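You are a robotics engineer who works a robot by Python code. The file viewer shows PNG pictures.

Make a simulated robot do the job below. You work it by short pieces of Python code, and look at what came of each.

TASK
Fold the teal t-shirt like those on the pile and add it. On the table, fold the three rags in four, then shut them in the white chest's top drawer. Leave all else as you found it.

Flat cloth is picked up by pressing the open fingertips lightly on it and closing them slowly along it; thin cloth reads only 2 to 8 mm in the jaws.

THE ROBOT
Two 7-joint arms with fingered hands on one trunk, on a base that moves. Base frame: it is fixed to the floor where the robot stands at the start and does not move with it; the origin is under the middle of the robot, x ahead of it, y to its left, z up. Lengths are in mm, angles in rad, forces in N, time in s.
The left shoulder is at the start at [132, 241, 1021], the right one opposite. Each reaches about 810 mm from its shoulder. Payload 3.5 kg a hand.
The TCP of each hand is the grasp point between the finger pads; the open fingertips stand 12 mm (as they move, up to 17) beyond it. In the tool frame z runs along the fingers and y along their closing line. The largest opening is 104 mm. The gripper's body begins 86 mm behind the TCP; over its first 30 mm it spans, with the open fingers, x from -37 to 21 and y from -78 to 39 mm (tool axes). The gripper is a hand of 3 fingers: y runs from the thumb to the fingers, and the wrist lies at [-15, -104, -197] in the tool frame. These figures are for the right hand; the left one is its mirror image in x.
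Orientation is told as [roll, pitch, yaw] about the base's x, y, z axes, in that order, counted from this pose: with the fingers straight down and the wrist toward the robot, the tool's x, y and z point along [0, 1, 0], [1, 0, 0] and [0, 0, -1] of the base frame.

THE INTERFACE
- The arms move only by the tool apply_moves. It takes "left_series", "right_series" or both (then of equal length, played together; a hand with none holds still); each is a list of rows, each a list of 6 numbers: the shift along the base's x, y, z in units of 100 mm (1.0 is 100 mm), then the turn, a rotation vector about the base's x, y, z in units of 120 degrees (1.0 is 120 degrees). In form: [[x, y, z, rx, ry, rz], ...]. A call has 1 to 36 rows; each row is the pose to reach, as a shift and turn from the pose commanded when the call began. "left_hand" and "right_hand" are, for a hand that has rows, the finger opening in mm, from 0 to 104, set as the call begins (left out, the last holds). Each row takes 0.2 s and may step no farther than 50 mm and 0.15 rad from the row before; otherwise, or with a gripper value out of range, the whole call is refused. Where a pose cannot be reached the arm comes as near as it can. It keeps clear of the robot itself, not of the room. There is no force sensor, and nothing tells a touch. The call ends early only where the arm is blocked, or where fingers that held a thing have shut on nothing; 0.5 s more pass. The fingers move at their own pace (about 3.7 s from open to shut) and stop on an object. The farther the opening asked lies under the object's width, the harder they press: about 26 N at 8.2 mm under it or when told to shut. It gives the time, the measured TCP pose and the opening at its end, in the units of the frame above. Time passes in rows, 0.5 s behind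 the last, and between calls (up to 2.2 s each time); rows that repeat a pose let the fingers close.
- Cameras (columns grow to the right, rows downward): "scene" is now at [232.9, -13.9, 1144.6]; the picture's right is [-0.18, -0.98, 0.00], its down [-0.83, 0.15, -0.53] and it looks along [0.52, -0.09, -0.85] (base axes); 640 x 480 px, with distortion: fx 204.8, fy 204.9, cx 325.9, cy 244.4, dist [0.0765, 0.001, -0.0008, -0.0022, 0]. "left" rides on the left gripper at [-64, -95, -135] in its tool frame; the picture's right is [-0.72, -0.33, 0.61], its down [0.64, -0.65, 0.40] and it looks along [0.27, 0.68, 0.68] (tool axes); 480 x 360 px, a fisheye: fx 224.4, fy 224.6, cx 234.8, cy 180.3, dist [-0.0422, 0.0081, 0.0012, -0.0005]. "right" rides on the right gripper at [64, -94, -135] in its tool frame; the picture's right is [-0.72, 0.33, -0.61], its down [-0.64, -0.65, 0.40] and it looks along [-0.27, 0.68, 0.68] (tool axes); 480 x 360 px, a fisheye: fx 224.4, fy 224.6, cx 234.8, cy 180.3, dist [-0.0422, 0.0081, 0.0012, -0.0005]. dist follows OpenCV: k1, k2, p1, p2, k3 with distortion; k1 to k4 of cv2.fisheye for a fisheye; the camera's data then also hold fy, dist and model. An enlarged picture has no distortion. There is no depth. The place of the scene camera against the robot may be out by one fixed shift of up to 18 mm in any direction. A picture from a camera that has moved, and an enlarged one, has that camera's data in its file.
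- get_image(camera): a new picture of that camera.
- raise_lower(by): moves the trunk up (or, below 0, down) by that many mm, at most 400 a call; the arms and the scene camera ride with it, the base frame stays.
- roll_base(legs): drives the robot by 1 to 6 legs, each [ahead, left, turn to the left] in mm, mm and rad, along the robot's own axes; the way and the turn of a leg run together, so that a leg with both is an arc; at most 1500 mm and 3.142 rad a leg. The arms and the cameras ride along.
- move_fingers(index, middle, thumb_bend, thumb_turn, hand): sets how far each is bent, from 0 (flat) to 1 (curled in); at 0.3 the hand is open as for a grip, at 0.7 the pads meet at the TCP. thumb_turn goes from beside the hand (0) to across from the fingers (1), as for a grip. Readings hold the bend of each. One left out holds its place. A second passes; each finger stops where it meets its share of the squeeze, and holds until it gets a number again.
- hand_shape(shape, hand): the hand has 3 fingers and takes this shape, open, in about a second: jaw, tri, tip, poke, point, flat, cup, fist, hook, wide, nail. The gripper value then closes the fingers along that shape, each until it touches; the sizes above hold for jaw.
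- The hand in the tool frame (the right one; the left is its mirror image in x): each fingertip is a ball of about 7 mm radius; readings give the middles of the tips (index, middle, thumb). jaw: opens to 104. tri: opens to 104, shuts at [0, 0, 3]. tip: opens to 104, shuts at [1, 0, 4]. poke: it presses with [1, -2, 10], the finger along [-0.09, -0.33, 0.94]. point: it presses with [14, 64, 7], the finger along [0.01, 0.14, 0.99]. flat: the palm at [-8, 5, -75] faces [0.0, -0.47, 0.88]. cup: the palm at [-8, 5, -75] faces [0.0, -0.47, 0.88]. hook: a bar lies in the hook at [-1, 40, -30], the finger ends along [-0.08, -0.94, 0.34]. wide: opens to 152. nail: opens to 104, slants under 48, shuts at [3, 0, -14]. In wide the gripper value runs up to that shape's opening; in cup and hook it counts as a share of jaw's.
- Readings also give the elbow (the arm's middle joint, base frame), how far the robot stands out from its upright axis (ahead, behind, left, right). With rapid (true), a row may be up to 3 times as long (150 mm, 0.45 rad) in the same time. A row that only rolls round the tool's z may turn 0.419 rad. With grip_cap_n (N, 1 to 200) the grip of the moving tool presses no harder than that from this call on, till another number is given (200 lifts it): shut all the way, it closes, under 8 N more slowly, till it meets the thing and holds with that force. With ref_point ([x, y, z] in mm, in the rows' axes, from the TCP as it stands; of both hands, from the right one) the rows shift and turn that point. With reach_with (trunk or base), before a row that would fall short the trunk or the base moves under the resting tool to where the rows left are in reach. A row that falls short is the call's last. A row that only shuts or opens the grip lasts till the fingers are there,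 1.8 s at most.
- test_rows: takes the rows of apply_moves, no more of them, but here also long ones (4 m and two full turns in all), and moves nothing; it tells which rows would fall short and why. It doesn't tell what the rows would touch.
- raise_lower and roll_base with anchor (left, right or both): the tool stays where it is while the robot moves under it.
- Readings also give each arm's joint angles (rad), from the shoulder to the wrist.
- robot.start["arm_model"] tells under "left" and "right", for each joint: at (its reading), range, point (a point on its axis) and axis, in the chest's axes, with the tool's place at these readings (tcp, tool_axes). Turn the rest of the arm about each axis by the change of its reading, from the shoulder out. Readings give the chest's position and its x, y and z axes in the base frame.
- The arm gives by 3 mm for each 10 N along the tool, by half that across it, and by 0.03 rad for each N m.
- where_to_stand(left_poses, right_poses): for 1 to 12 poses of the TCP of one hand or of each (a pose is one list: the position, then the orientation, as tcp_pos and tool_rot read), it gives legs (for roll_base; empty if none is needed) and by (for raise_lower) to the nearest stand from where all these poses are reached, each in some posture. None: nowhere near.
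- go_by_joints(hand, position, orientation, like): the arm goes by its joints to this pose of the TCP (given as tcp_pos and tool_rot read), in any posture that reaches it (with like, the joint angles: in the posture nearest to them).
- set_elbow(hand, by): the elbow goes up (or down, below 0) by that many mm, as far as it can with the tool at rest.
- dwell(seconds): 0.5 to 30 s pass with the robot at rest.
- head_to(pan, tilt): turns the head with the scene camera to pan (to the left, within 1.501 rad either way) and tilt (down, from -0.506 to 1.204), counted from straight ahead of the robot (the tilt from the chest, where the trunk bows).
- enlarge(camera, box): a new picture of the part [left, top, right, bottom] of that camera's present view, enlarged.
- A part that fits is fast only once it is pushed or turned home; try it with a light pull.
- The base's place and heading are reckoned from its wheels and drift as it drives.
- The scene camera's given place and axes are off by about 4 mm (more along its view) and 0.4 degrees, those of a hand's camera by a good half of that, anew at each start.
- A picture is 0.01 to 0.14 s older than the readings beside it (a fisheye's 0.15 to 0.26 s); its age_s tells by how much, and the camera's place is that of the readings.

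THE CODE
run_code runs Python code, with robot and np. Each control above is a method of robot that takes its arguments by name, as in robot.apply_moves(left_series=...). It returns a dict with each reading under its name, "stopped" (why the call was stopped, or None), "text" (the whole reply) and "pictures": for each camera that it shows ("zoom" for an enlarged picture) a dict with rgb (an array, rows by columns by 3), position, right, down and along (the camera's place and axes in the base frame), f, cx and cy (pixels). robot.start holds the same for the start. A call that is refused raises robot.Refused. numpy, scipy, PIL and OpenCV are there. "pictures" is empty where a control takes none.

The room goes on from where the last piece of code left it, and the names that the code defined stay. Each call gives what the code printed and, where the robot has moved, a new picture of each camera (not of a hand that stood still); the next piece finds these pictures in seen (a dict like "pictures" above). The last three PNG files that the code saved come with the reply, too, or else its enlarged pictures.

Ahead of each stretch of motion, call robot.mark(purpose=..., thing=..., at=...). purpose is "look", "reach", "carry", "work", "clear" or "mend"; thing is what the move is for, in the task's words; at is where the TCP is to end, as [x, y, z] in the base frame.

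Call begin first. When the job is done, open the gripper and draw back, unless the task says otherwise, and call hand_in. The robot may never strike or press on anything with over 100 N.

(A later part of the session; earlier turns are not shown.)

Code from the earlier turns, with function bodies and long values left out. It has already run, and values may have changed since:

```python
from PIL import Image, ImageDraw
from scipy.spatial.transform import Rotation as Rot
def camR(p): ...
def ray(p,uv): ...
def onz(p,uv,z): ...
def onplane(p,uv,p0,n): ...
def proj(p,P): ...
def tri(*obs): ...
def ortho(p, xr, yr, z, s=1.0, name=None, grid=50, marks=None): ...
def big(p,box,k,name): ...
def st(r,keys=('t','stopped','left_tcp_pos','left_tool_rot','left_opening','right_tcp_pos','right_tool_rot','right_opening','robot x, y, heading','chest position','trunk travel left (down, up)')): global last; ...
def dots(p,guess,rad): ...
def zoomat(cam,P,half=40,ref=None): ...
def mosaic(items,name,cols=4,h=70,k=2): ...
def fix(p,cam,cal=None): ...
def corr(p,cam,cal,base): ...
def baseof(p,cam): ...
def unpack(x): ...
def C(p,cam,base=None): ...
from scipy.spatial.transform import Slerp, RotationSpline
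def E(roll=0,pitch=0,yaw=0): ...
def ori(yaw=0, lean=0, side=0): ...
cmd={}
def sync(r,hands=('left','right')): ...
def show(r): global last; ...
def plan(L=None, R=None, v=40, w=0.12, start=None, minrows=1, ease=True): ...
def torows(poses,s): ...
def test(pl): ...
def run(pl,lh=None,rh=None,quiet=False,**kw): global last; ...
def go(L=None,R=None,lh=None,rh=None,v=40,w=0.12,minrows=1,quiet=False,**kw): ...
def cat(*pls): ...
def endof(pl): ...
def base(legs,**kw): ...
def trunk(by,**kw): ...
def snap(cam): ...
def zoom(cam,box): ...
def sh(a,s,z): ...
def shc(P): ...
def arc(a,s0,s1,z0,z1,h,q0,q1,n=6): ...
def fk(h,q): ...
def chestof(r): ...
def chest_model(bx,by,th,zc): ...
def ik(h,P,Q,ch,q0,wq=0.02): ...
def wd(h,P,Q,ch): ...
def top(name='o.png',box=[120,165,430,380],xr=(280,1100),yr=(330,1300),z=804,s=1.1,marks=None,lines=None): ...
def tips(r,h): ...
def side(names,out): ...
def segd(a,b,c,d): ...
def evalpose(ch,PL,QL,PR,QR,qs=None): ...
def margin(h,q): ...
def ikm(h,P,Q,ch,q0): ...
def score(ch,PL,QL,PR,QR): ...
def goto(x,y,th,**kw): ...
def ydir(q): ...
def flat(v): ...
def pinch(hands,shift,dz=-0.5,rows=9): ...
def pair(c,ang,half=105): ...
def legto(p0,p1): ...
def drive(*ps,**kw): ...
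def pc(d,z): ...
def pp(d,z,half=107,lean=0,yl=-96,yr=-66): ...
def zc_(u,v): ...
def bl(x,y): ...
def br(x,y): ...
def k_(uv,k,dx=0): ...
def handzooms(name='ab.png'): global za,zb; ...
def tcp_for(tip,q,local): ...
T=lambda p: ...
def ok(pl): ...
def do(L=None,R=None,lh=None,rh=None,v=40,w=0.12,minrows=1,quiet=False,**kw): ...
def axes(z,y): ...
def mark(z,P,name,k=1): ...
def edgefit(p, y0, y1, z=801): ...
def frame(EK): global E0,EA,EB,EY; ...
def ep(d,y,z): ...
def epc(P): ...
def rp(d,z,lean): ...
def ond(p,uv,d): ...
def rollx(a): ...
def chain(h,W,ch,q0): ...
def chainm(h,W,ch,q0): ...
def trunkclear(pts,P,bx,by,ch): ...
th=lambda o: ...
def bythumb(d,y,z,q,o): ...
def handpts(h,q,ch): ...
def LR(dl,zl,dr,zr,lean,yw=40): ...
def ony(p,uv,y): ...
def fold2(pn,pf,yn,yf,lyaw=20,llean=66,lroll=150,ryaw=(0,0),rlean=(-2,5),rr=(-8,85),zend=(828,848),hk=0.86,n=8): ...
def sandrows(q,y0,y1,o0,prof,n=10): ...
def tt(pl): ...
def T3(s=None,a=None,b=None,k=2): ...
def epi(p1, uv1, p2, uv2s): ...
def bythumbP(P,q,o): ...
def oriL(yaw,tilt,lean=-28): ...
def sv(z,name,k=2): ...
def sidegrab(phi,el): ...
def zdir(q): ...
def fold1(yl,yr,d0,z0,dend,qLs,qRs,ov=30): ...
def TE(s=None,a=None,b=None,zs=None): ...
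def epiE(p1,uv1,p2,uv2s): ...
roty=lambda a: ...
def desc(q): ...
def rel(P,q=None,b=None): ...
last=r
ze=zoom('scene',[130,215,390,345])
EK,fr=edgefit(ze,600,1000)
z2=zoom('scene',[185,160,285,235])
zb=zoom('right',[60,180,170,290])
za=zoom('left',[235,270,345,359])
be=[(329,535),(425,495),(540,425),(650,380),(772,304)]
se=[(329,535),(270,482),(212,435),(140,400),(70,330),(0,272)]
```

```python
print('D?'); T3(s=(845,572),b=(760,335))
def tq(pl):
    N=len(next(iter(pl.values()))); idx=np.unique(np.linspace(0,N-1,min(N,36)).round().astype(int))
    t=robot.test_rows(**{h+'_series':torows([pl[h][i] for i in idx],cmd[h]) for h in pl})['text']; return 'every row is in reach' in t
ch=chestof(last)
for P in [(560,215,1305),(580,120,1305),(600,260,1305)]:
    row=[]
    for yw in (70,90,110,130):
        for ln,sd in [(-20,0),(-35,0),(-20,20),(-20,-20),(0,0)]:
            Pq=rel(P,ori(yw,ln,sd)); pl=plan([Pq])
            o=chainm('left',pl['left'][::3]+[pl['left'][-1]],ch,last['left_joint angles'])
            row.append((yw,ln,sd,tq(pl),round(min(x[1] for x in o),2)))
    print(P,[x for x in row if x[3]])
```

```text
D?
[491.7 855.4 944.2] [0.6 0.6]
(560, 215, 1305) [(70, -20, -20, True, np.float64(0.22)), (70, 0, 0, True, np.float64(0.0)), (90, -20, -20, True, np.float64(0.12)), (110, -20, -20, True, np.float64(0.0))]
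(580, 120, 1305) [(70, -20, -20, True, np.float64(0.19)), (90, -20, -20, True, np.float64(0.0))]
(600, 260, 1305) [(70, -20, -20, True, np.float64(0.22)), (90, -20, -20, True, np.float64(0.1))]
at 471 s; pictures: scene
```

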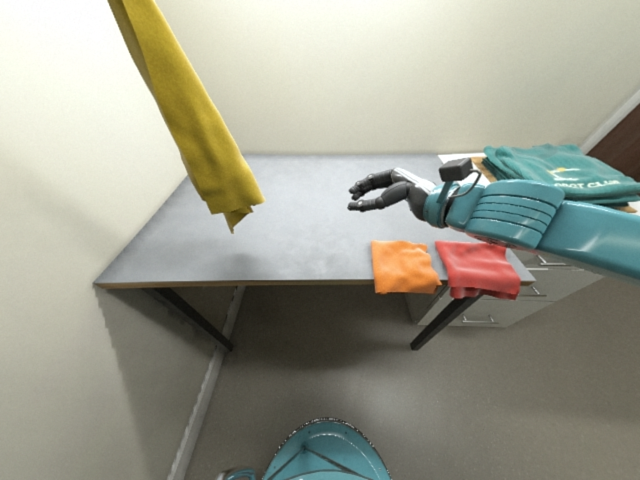

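```python
for P in [(570,215,1305),(600,170,1305)]:
    for yw in (95,110,125):
        row=[]
        for ln,sd in [(-20,-30),(-20,-45),(-10,-45),(-30,-40),(-10,-60)]:
            Pq=rel(P,ori(yw,ln,sd)); pl=plan([Pq])
            o=chainm('left',pl['left'][::3]+[pl['left'][-1]],ch,last['left_joint angles'])
            row.append((ln,sd,tq(pl),float(round(min(x[1] for x in o),2)),int(max(x[2][3][1] for x in o))))
        print(P,yw,[x for x in row if x[2]])
print(desc(ori(110,-20,-45)))
```

```text
(570, 215, 1305) 95 [(-20, -30, True, 0.2, 1144), (-20, -45, True, 0.21, 1149), (-10, -45, True, 0.18, 1148), (-30, -40, True, 0.23, 1148), (-10, -60, True, 0.0, 1152)]
(570, 215, 1305) 110 [(-20, -30, True, 0.1, 1145), (-20, -45, True, 0.08, 1150), (-10, -45, True, 0.14, 1149), (-30, -40, True, 0.09, 1149)]
(570, 215, 1305) 125 [(-20, -30, True, 0.0, 1147), (-20, -45, True, 0.0, 1151), (-10, -45, True, 0.0, 1150), (-30, -40, True, 0.0, 1151)]
(600, 170, 1305) 95 [(-20, -30, True, 0.19, 1138), (-20, -45, True, 0.24, 1139), (-10, -45, True, 0.24, 1138), (-30, -40, True, 0.26, 1138), (-10, -60, True, 0.01, 1142)]
(600, 170, 1305) 110 [(-20, -30, True, 0.03, 1138), (-20, -45, True, 0.15, 1141), (-10, -45, True, 0.11, 1140), (-30, -40, True, 0.14, 1141)]
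(600, 170, 1305) 125 [(-20, -45, True, 0.0, 1143), (-10, -45, True, -0.04, 1141), (-30, -40, True, 0.03, 1143)]
z[0.75, 0.01, -0.66] y[-0.32, 0.88, -0.34]
at 471 s; pictures: scene
```

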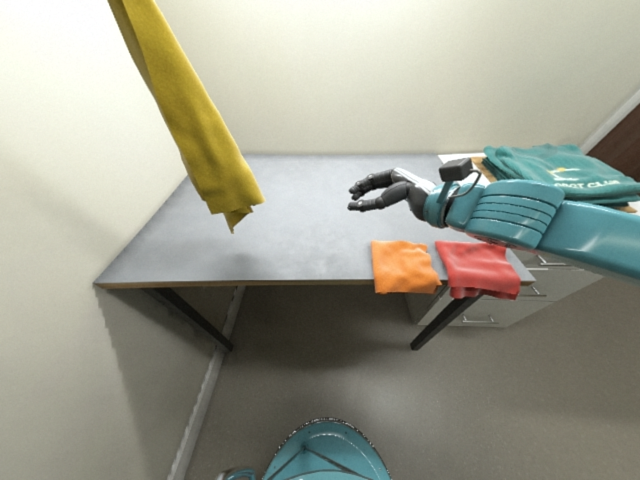

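```python
Pq=rel((600,170,1305),ori(108,-16,-45))
robot.mark(purpose='work',thing='yellow rag',at=[float(x) for x in Pq[0]])
r=do(L=[Pq],w=0.125)
print(r['left_fingertips'])
```

```text
t 474.9 stopped None base [-124.0, 714.4, -0.081] chest [-61.0, 710.3, 1139.2] out [620.0, 240.0, 320.0, 540.0]
  left: [488.6, 832.8, 1305.2] rot [-45.2  15.9 103.1] open 0.0 err [ 0.4 -1.2  0.2] elbow [196.0, 935.0, 1345.0] q [2.54, 0.1, -1.78, 0.96, 1.44, -2.01, 2.8]
  right: [388.3, 623.2, 1025.0] rot [ 64.9  -0.3 -14.4] open 26.2 err [ 0.  -0.1 -0.2] elbow [105.0, 229.0, 1051.0] q [1.27, 0.93, -1.16, 2.25, -2.58, 0.74, -1.01]
[[-7.3, 2.8, 3.0], [7.5, 2.6, 2.4], [1.6, -5.3, 3.1]]
at 475 s; pictures: scene, left
```

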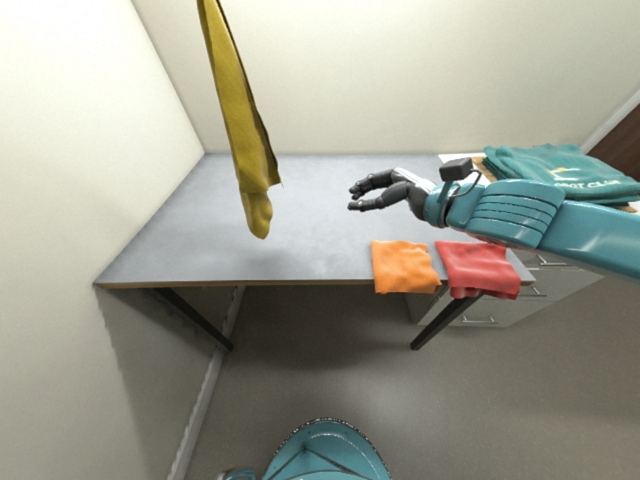

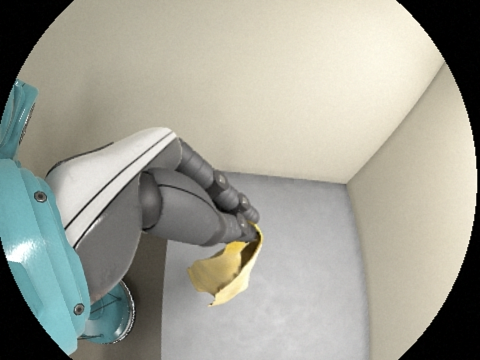

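```python
s=snap('scene'); Image.fromarray(s['rgb']).resize((1280,960),Image.BICUBIC).save('s.png')
z2=zoom('scene',[195,130,325,228]); sv(z2,'z2.png')
zb=zoom('right',[70,140,210,280]); sv(zb,'zb.png')
```

```text
at 476 s; pictures: s.png, z2.png, zb.png
```

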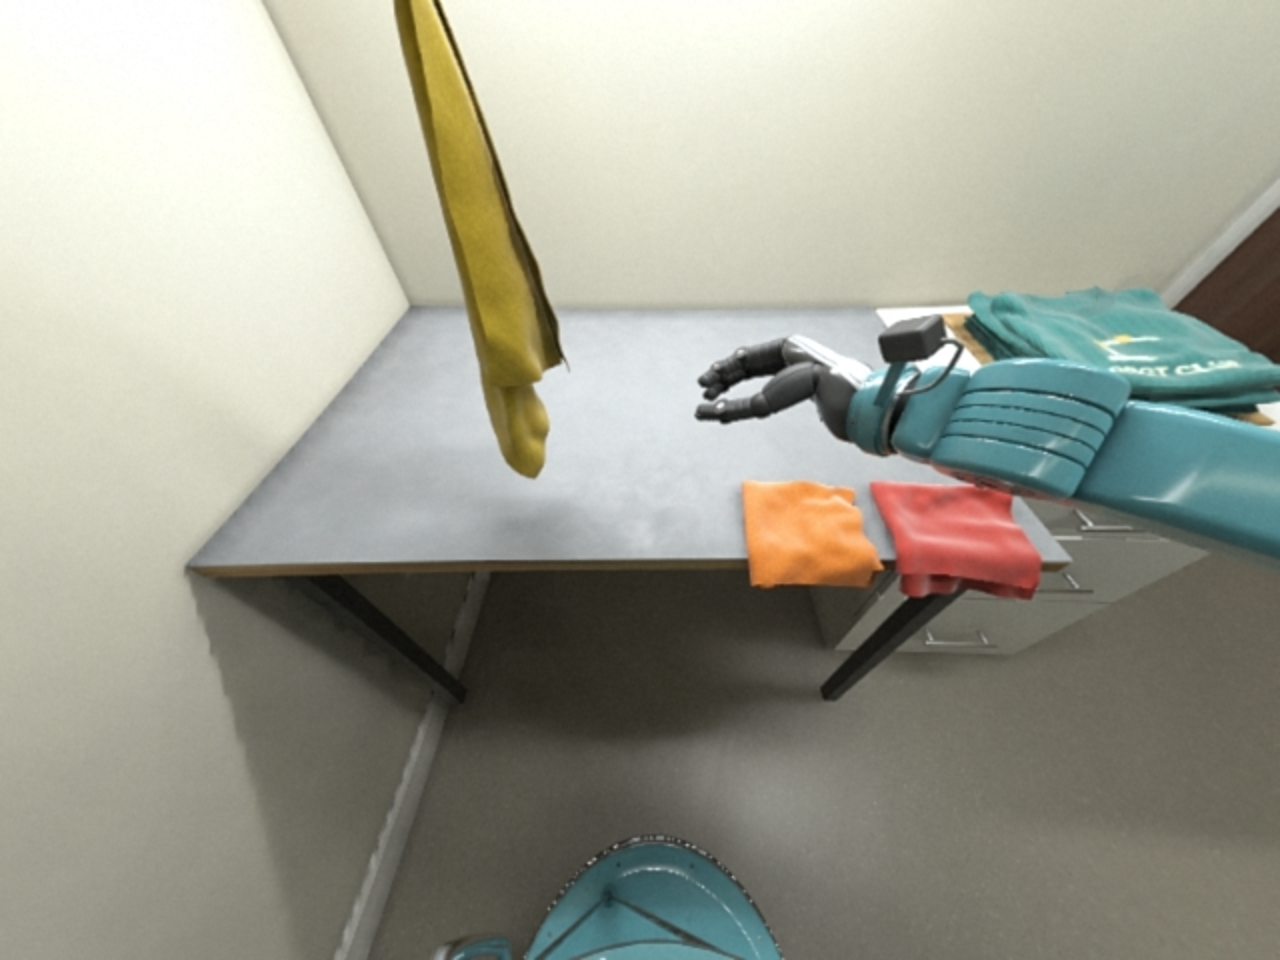

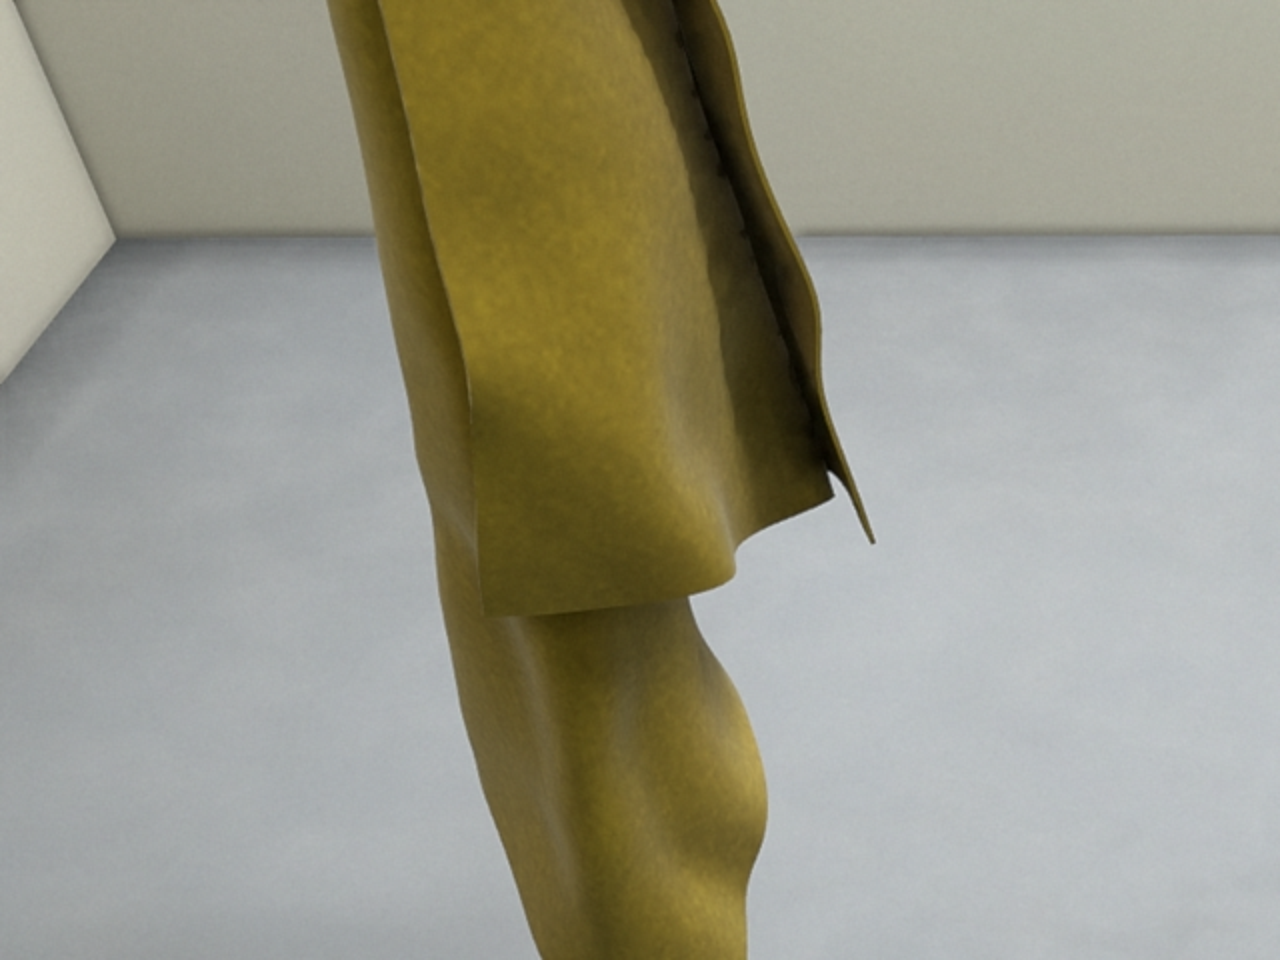

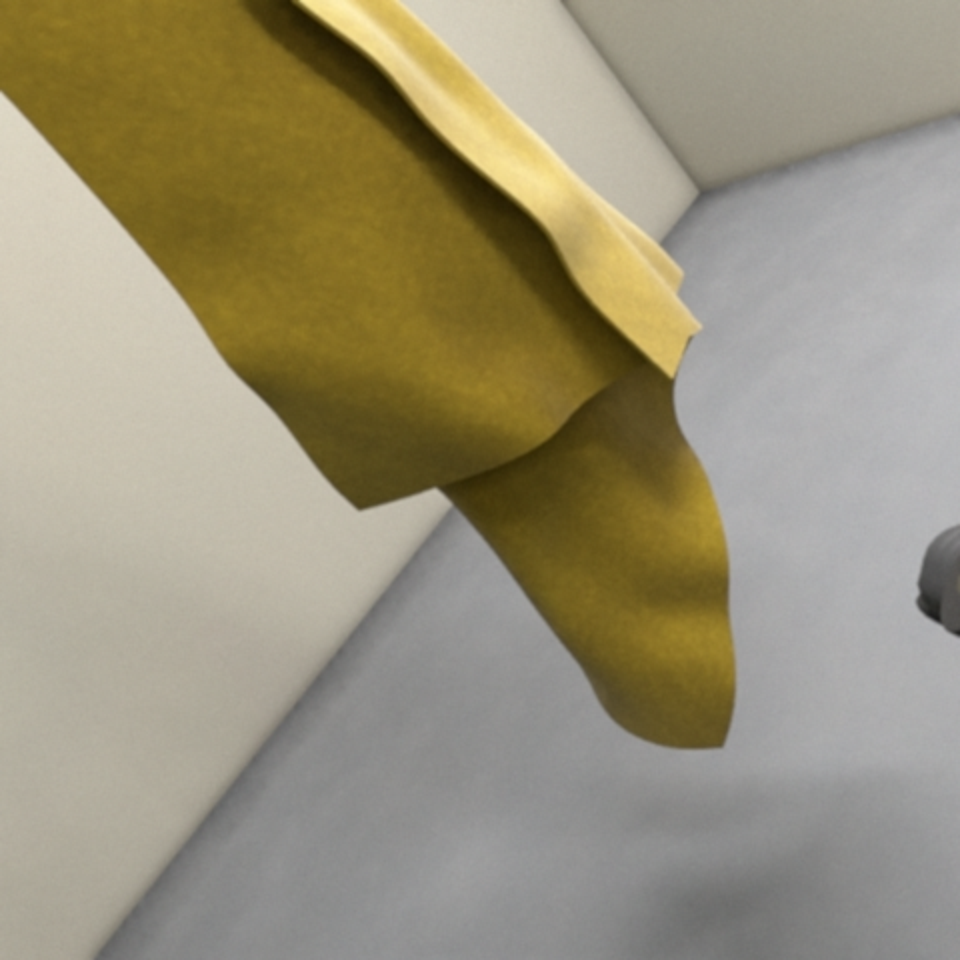

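```python
B=T3(s=(874,543),b=(673,379)); print('D'); D=T3(s=(484,615),b=(360,510))
print('side edge of B')
for u in [(850,480),(822,400),(818,300),(780,220),(740,90)]: epi(z2,u,zb,[(673,379),(590,302),(545,232),(440,140),(375,65),(295,0)])
print('bottom edge')
for u in [(683,352),(692,336),(701,326)]: epi(zb,u,z2,[(874,543),(848,488),(828,468)])
T3(s=(833,496),b=(691,338))
za=zoom('left',[170,215,290,335]); sv(za,'za.png')
Image.open('za.png').convert('RGB')
print(proj(za,np.array([B,D]))*2)
```

```text
[482.1 766.6 998.6] [0.2 0.2]
D
[ 438.6  843.6 1013.2] [0.3 0.3]
side edge of B
(850, 480) [ 482.3  769.6 1015. ] [0.1 0.1]
(822, 400) [ 483.6  772.7 1034. ] [0. 0.]
(818, 300) [ 483.9  769.8 1056.4] [0.1 0.1]
(780, 220) [ 484.8  774.7 1073.5] [0.1 0.1]
(740, 90) [ 485.2  777.8 1099. ] [0.1 0.1]
bottom edge
(683, 352) [496.3 770.7 997.6] [0. 0.]
(692, 336) [506.6 773.5 996. ] [0. 0.]
(701, 326) [514.9 775.6 993.7] [0. 0.]
[511.7 778.9 992.8] [0.5 0.5]
[[367.3 648.6]
 [227.8 366.7]]
at 476 s; pictures: za.png
```

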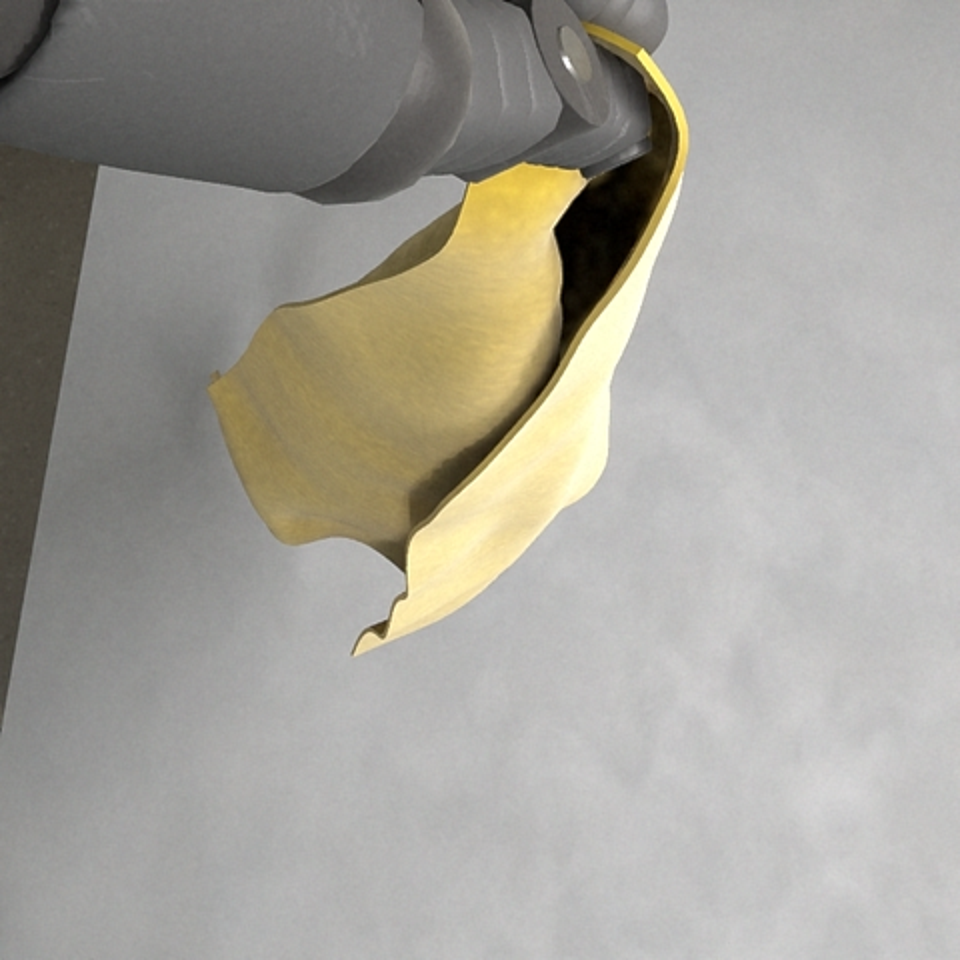

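```python
e2=np.array([0.96,0.28,0]); G=B+14*e2+[0,0,16]
qRh=axes([0.22,0.42,-0.88],[0.96,0.05,0.26])
for phi in (30,40,50):
    row=[]
    for el in (10,0,-15,-30,-45):
        Q=sidegrab(phi,el); pre=G-45*e2
        pl=plan(R=[(pre-[25,25,0],Q),(pre,Q),(G,Q)]); a=tq(pl)
        pl2=plan(R=[(pre-[25,25,0],Q),(pre,Q),(G,Q),(ep(60,600,1200),qRh)]); b=tq(pl2)
        row.append((el,a,b))
    print(phi,row)
```

```text
30 [(10, False, False), (0, False, False), (-15, False, False), (-30, False, False), (-45, True, True)]
40 [(10, False, False), (0, False, False), (-15, False, False), (-30, False, False), (-45, True, True)]
50 [(10, False, False), (0, False, False), (-15, False, False), (-30, True, True), (-45, True, True)]
at 476 s; pictures: scene
```

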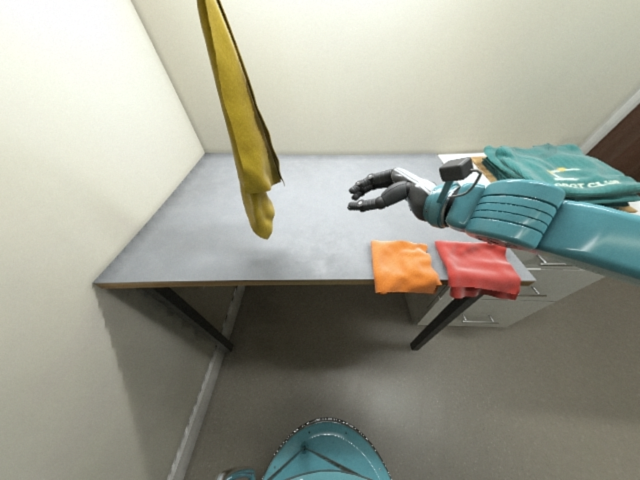

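```python
G=B+16*e2+[0,0,17]
for phi,el in [(45,-30),(46,-33),(48,-32),(50,-30)]:
    Q=sidegrab(phi,el); pre=G-42*e2
    if tq(plan(R=[(pre-[25,25,0],Q),(pre,Q),(G,Q),(ep(60,600,1200),qRh)])): break
print(phi,el); QG=Q
robot.mark(purpose='reach',thing='yellow rag',at=[float(x) for x in G])
r=do(R=[(pre-[22,30,0],Slerp([0,1],Rot.concatenate([cmd['right'][1],QG]))(0.85)),(pre,QG)],rh=25,v=[36,22])
z2=zoom('scene',[240,145,330,213]); sv(z2,'z2.png')
zb=zoom('right',[160,150,280,270]); sv(zb,'zb.png')
print(tips(r,'right'))
```

```text
45 -30
t 477.9 stopped None base [-124.0, 714.4, -0.081] chest [-61.4, 710.2, 1140.3] out [620.0, 240.0, 320.0, 310.0]
  left: [488.6, 832.9, 1305.0] rot [-45.2  15.9 103.1] open 0.0 err [ 0.4 -1.1  0. ] elbow [196.0, 935.0, 1345.0] q [2.54, 0.1, -1.78, 0.96, 1.44, -2.01, 2.81]
  right: [457.2, 759.6, 1015.6] rot [ 60.   -0.2 -45.1] open 25.0 err [0.1 0.3 0. ] elbow [240.0, 431.0, 1136.0] q [1.77, 0.14, -1.7, 1.83, -2.76, 1.5, -0.23]
[[ 475.7  750.9 1019.1]
 [ 469.5  743.3 1004.6]
 [ 445.   775.4 1014.2]]
at 479 s; pictures: scene, right, z2.png, zb.png
```

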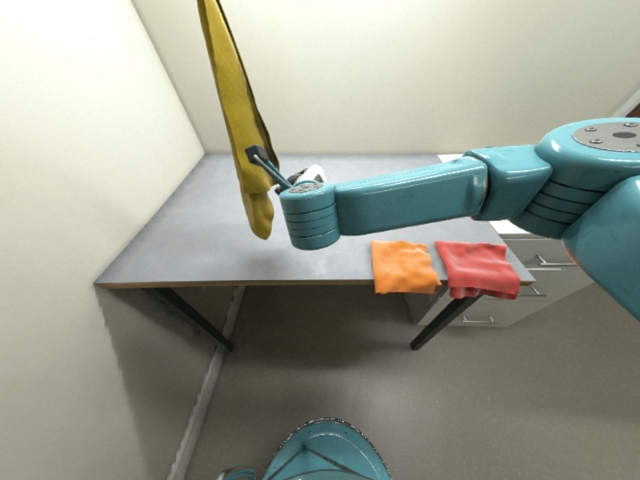

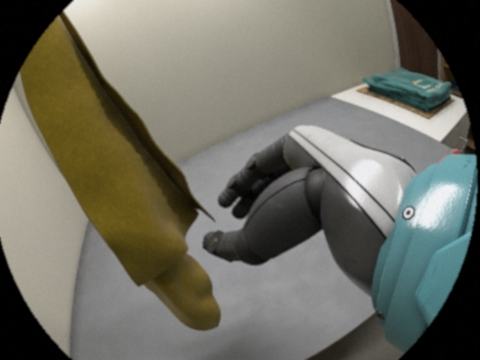

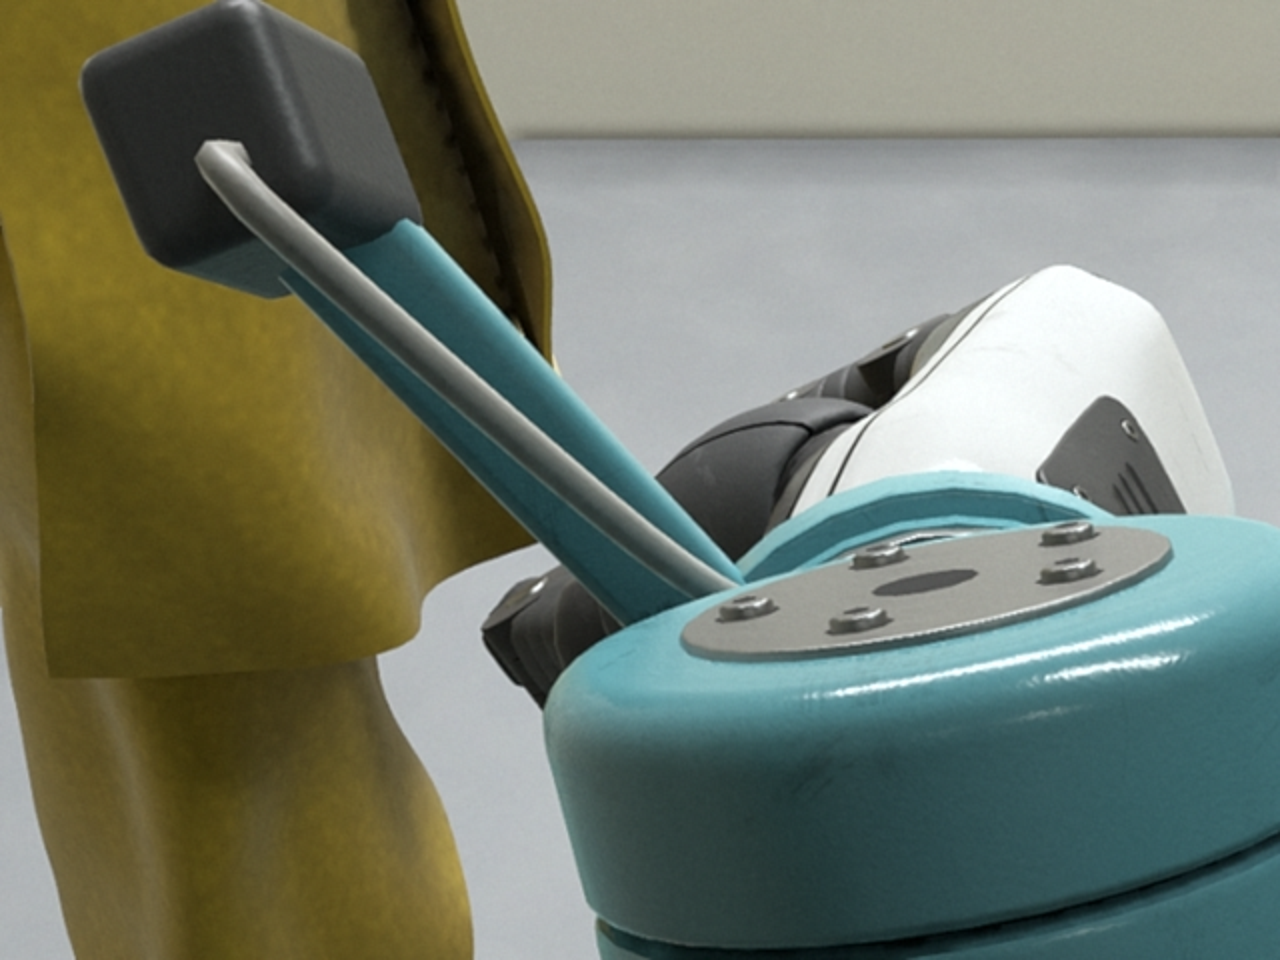

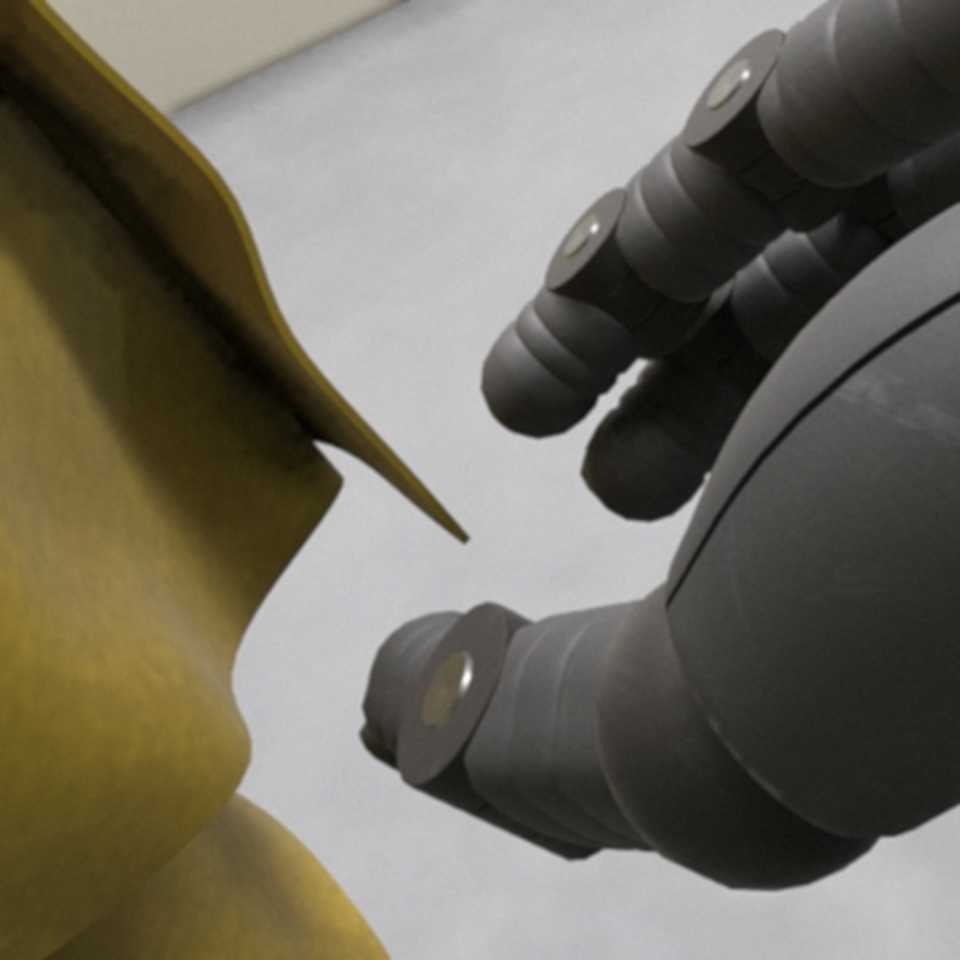

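```python
za=zoom('left',[170,215,290,335]); sv(za,'za.png')
print(proj(zb,np.array([B,G]))*2)
B2=T3(a=(354,657),b=(467,541))
G=B2+16*e2+[0,0,17]; print(G)
nL=np.array([-e2[1],e2[0],0])
# move in with the thumb only 13 mm left of the flap so it stays clear of the inner layer
Gi=G-2.5*nL
pl=plan(R=[(Gi,QG)],v=14); pl['right']+= [(Gi,QG)]*0; assert tt(pl)
r=run(pl,quiet=True)
zb=zoom('right',[160,150,280,270]); sv(zb,'zb.png')
za=zoom('left',[170,235,290,355]); sv(za,'za.png')
```

```text
[[451.2 529.4]
 [330.9 388. ]]
[478.1 765.5 999.3] [0.2 0.2]
[ 493.5  770.  1016.3]
3 every row is in reach right
at 480 s; pictures: scene, right, zb.png, za.png
```

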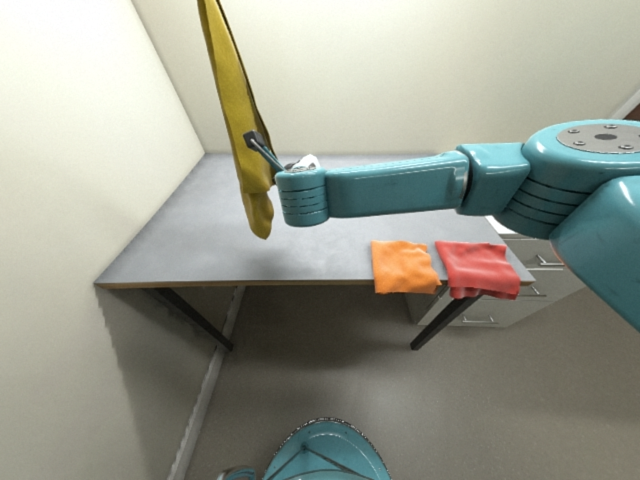

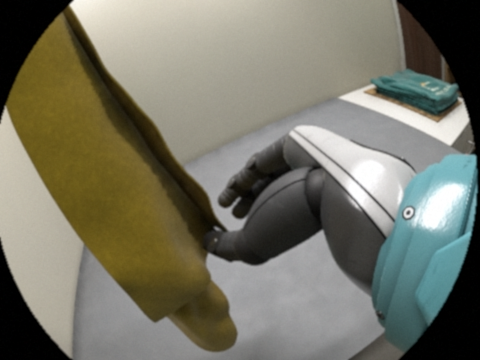

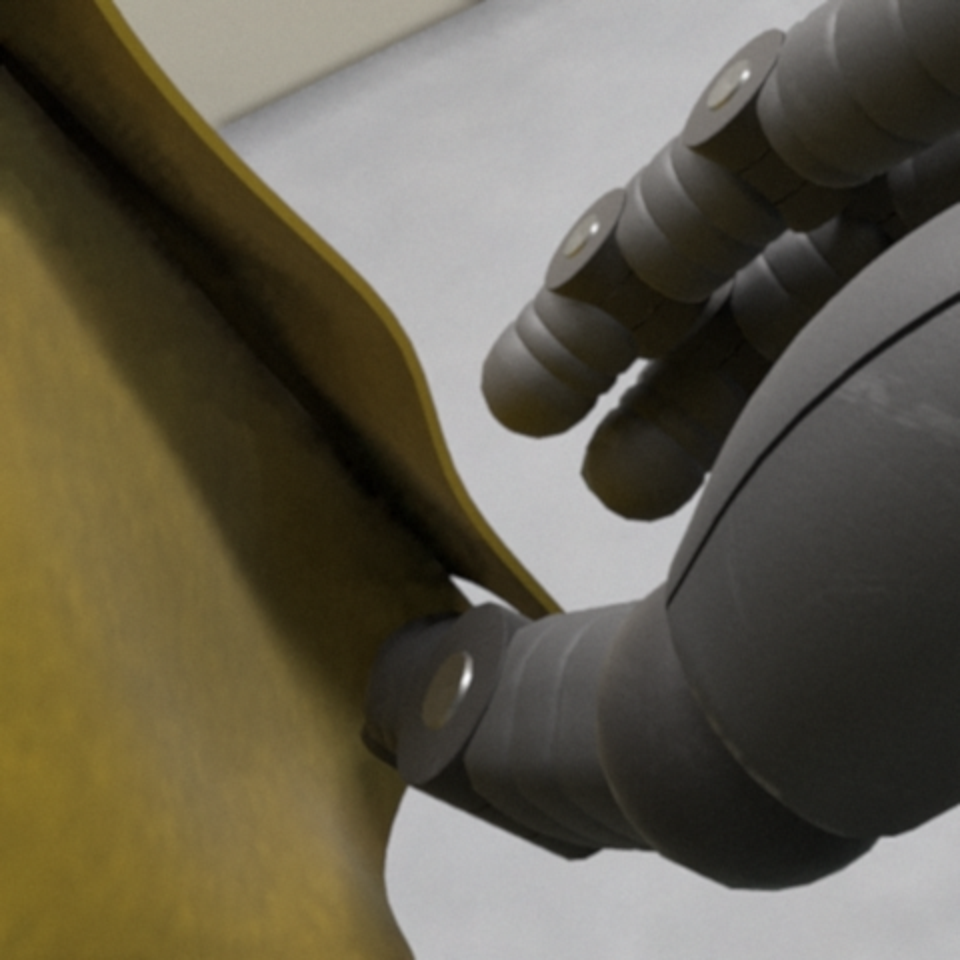

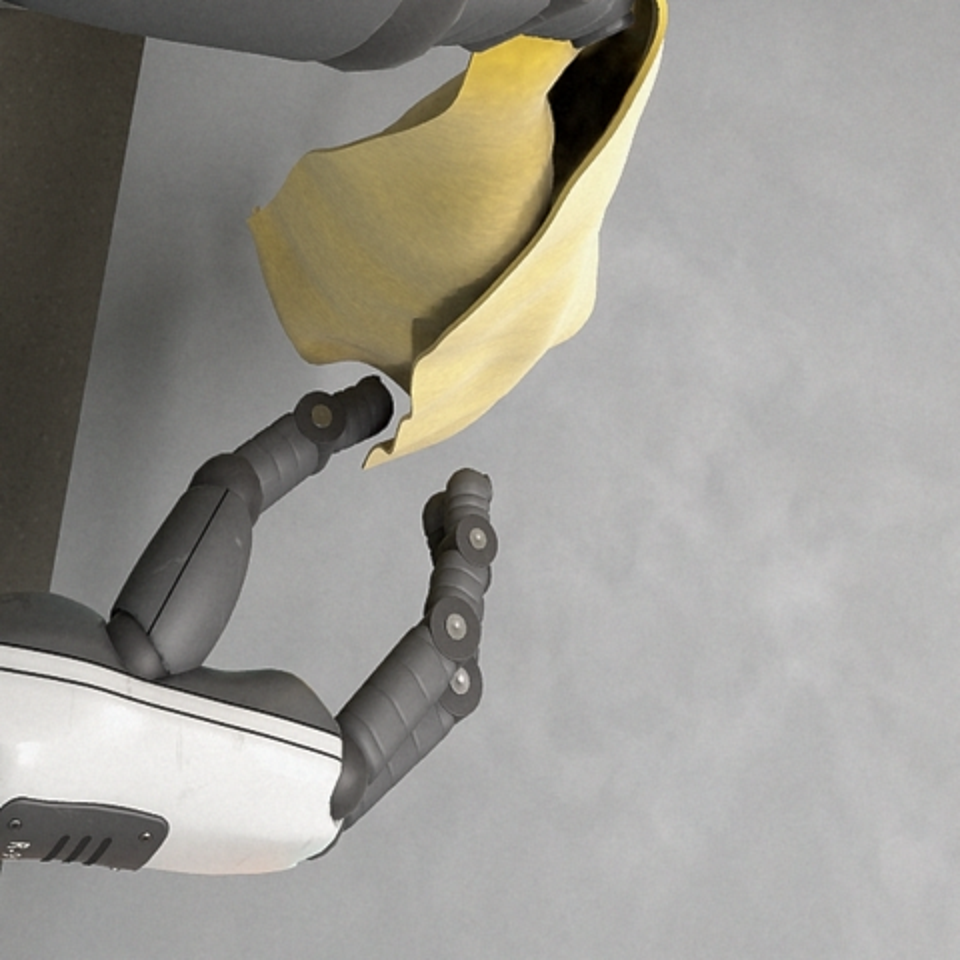

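```python
pl={'right':[(Gi+0.2*(i+1)*nL,QG) for i in range(6)]}
r=run(pl,rh=0,quiet=True); print(r['right_fingertips'])
zb=zoom('right',[160,150,280,270]); sv(zb,'zb.png')
za=zoom('left',[170,235,290,355]); sv(za,'za.png')
```

```text
[[5.6, 3.9, 5.0], [-10.4, 1.9, 3.3], [-0.3, -4.7, 4.2]]
at 483 s; pictures: scene, right, zb.png, za.png
```

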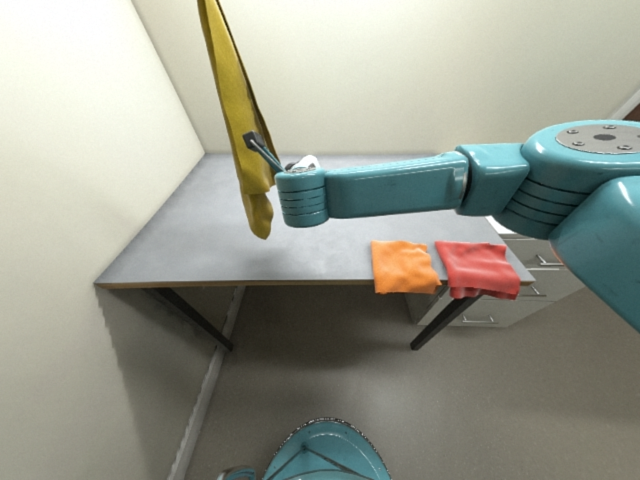

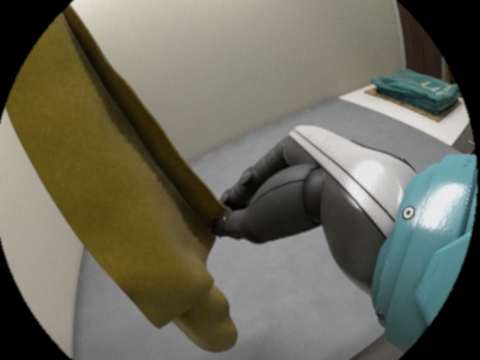

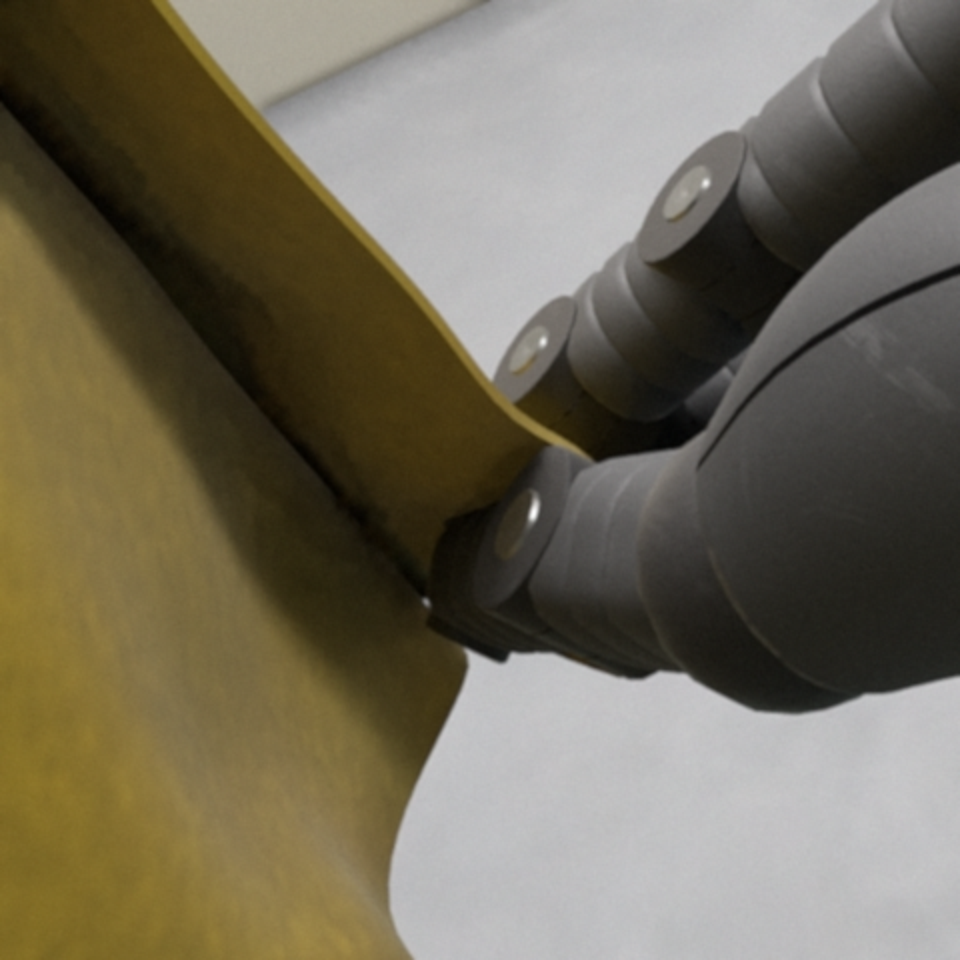

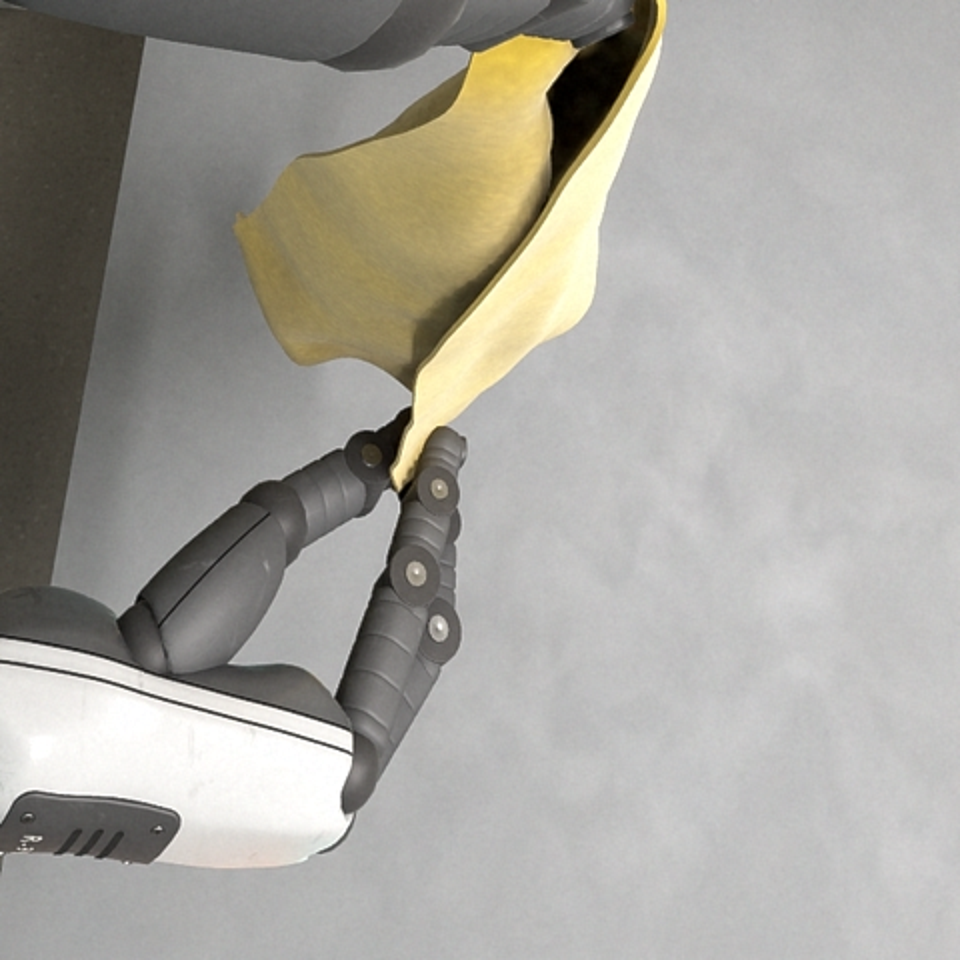

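```python
print(EK[0],EK[1],EY)
s=snap('scene')
for u in [(371.5,241),(375.5,292),(93,283.5)]: print(epc(onz(s,u,812 if u[0]>300 else 801)).round())
print(np.linalg.norm(cmd['left'][0]-cmd['right'][0]))
Rz=Rot.from_euler('z',EY,degrees=True)
qL1=Rz*axes([0.22,-0.52,-0.82],[0.95,0.1,0.2]); qR1=Rz*axes([0.2,0.18,-0.96],[0.97,0.05,0.2])
def spread(Lend,Rend,n=8,dist=288):
    pL0,qL0=cmd['left']; pR0,qR0=cmd['right']; m0=(pL0+pR0)/2; m1=(Lend[0]+Rend[0])/2
    v0=pL0-pR0; v1=Lend[0]-Rend[0]; rv=np.cross(v0,v1); ang=np.arctan2(np.linalg.norm(rv),v0@v1); rv/=np.linalg.norm(rv)
    SL=Slerp([0,1],Rot.concatenate([qL0,Lend[1]])); SR=Slerp([0,1],Rot.concatenate([qR0,Rend[1]])); L=[];R=[]
    for t in np.linspace(0,1,n+1)[1:]:
        v=Rot.from_rotvec(rv*ang*t).apply(v0/np.linalg.norm(v0))*np.interp(t,[0,0.15,0.8,1],[np.linalg.norm(v0),dist,dist,np.linalg.norm(v1)])
        m=m0+(m1-m0)*t; L.append((m+v/2,SL(t))); R.append((m-v/2,SR(t)))
    return L,R
L,R=spread((ep(-40,900,1180),qL1),(ep(-40,606,1180),qR1))
pl=plan(L,R,v=36,w=0.12); tt(pl)
o=chainm('left',pl['left'][::3]+[pl['left'][-1]],ch,last['left_joint angles']); print([x[2][3].round().tolist() for x in o])
```

```text
0.07447906523855895 298.97738558909435 -4.259471767378123
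[130. 542. 812.]
[-42. 558. 812.]
[  -2. 1251.  801.]
296.01172054994737
16 every row is in reach left 
[[155.0, 957.0, 1381.0], [155.0, 1055.0, 1356.0], [147.0, 1128.0, 1311.0], [128.0, 1181.0, 1259.0], [95.0, 1216.0, 1218.0], [67.0, 1234.0, 1186.0], [67.0, 1234.0, 1186.0]]
at 483 s; pictures: scene
```

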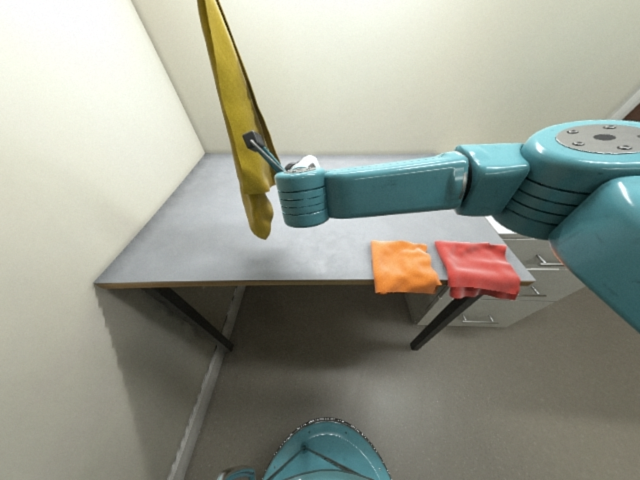

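```python
robot.mark(purpose='work',thing='yellow rag',at=[325,890,1180])
r=base([[0,-75,0]]); last=r
ze=zoom('scene',[100,215,330,345]); EK,fr=edgefit(ze,640,1000); print(EK[0],EK[1],fr); frame(EK)
s=snap('scene'); ortho(s,(250,520),(350,700),812,3,'o.png')
```

```text
t 483.9 stopped None base [-133.3, 639.8, -0.081] chest [-67.6, 635.6, 1140.3] out [640.0, 240.0, 320.0, 310.0]
  left: [482.5, 757.4, 1305.1] rot [-45.2  15.8 103. ] open 0.0 err [0. 0. 0.] elbow [190.0, 861.0, 1345.0] q [2.54, 0.1, -1.78, 0.96, 1.44, -2.01, 2.81]
  right: [488.0, 693.4, 1016.0] rot [ 60.1  -0.1 -45.1] open 0.0 err [0. 0. 0.] elbow [235.0, 370.0, 1135.0] q [1.76, 0.1, -1.7, 1.66, -2.75, 1.38, -0.28]
0.07449698189134807 298.53609154929575 1.0
at 484 s; pictures: scene, right, left, o.png
```

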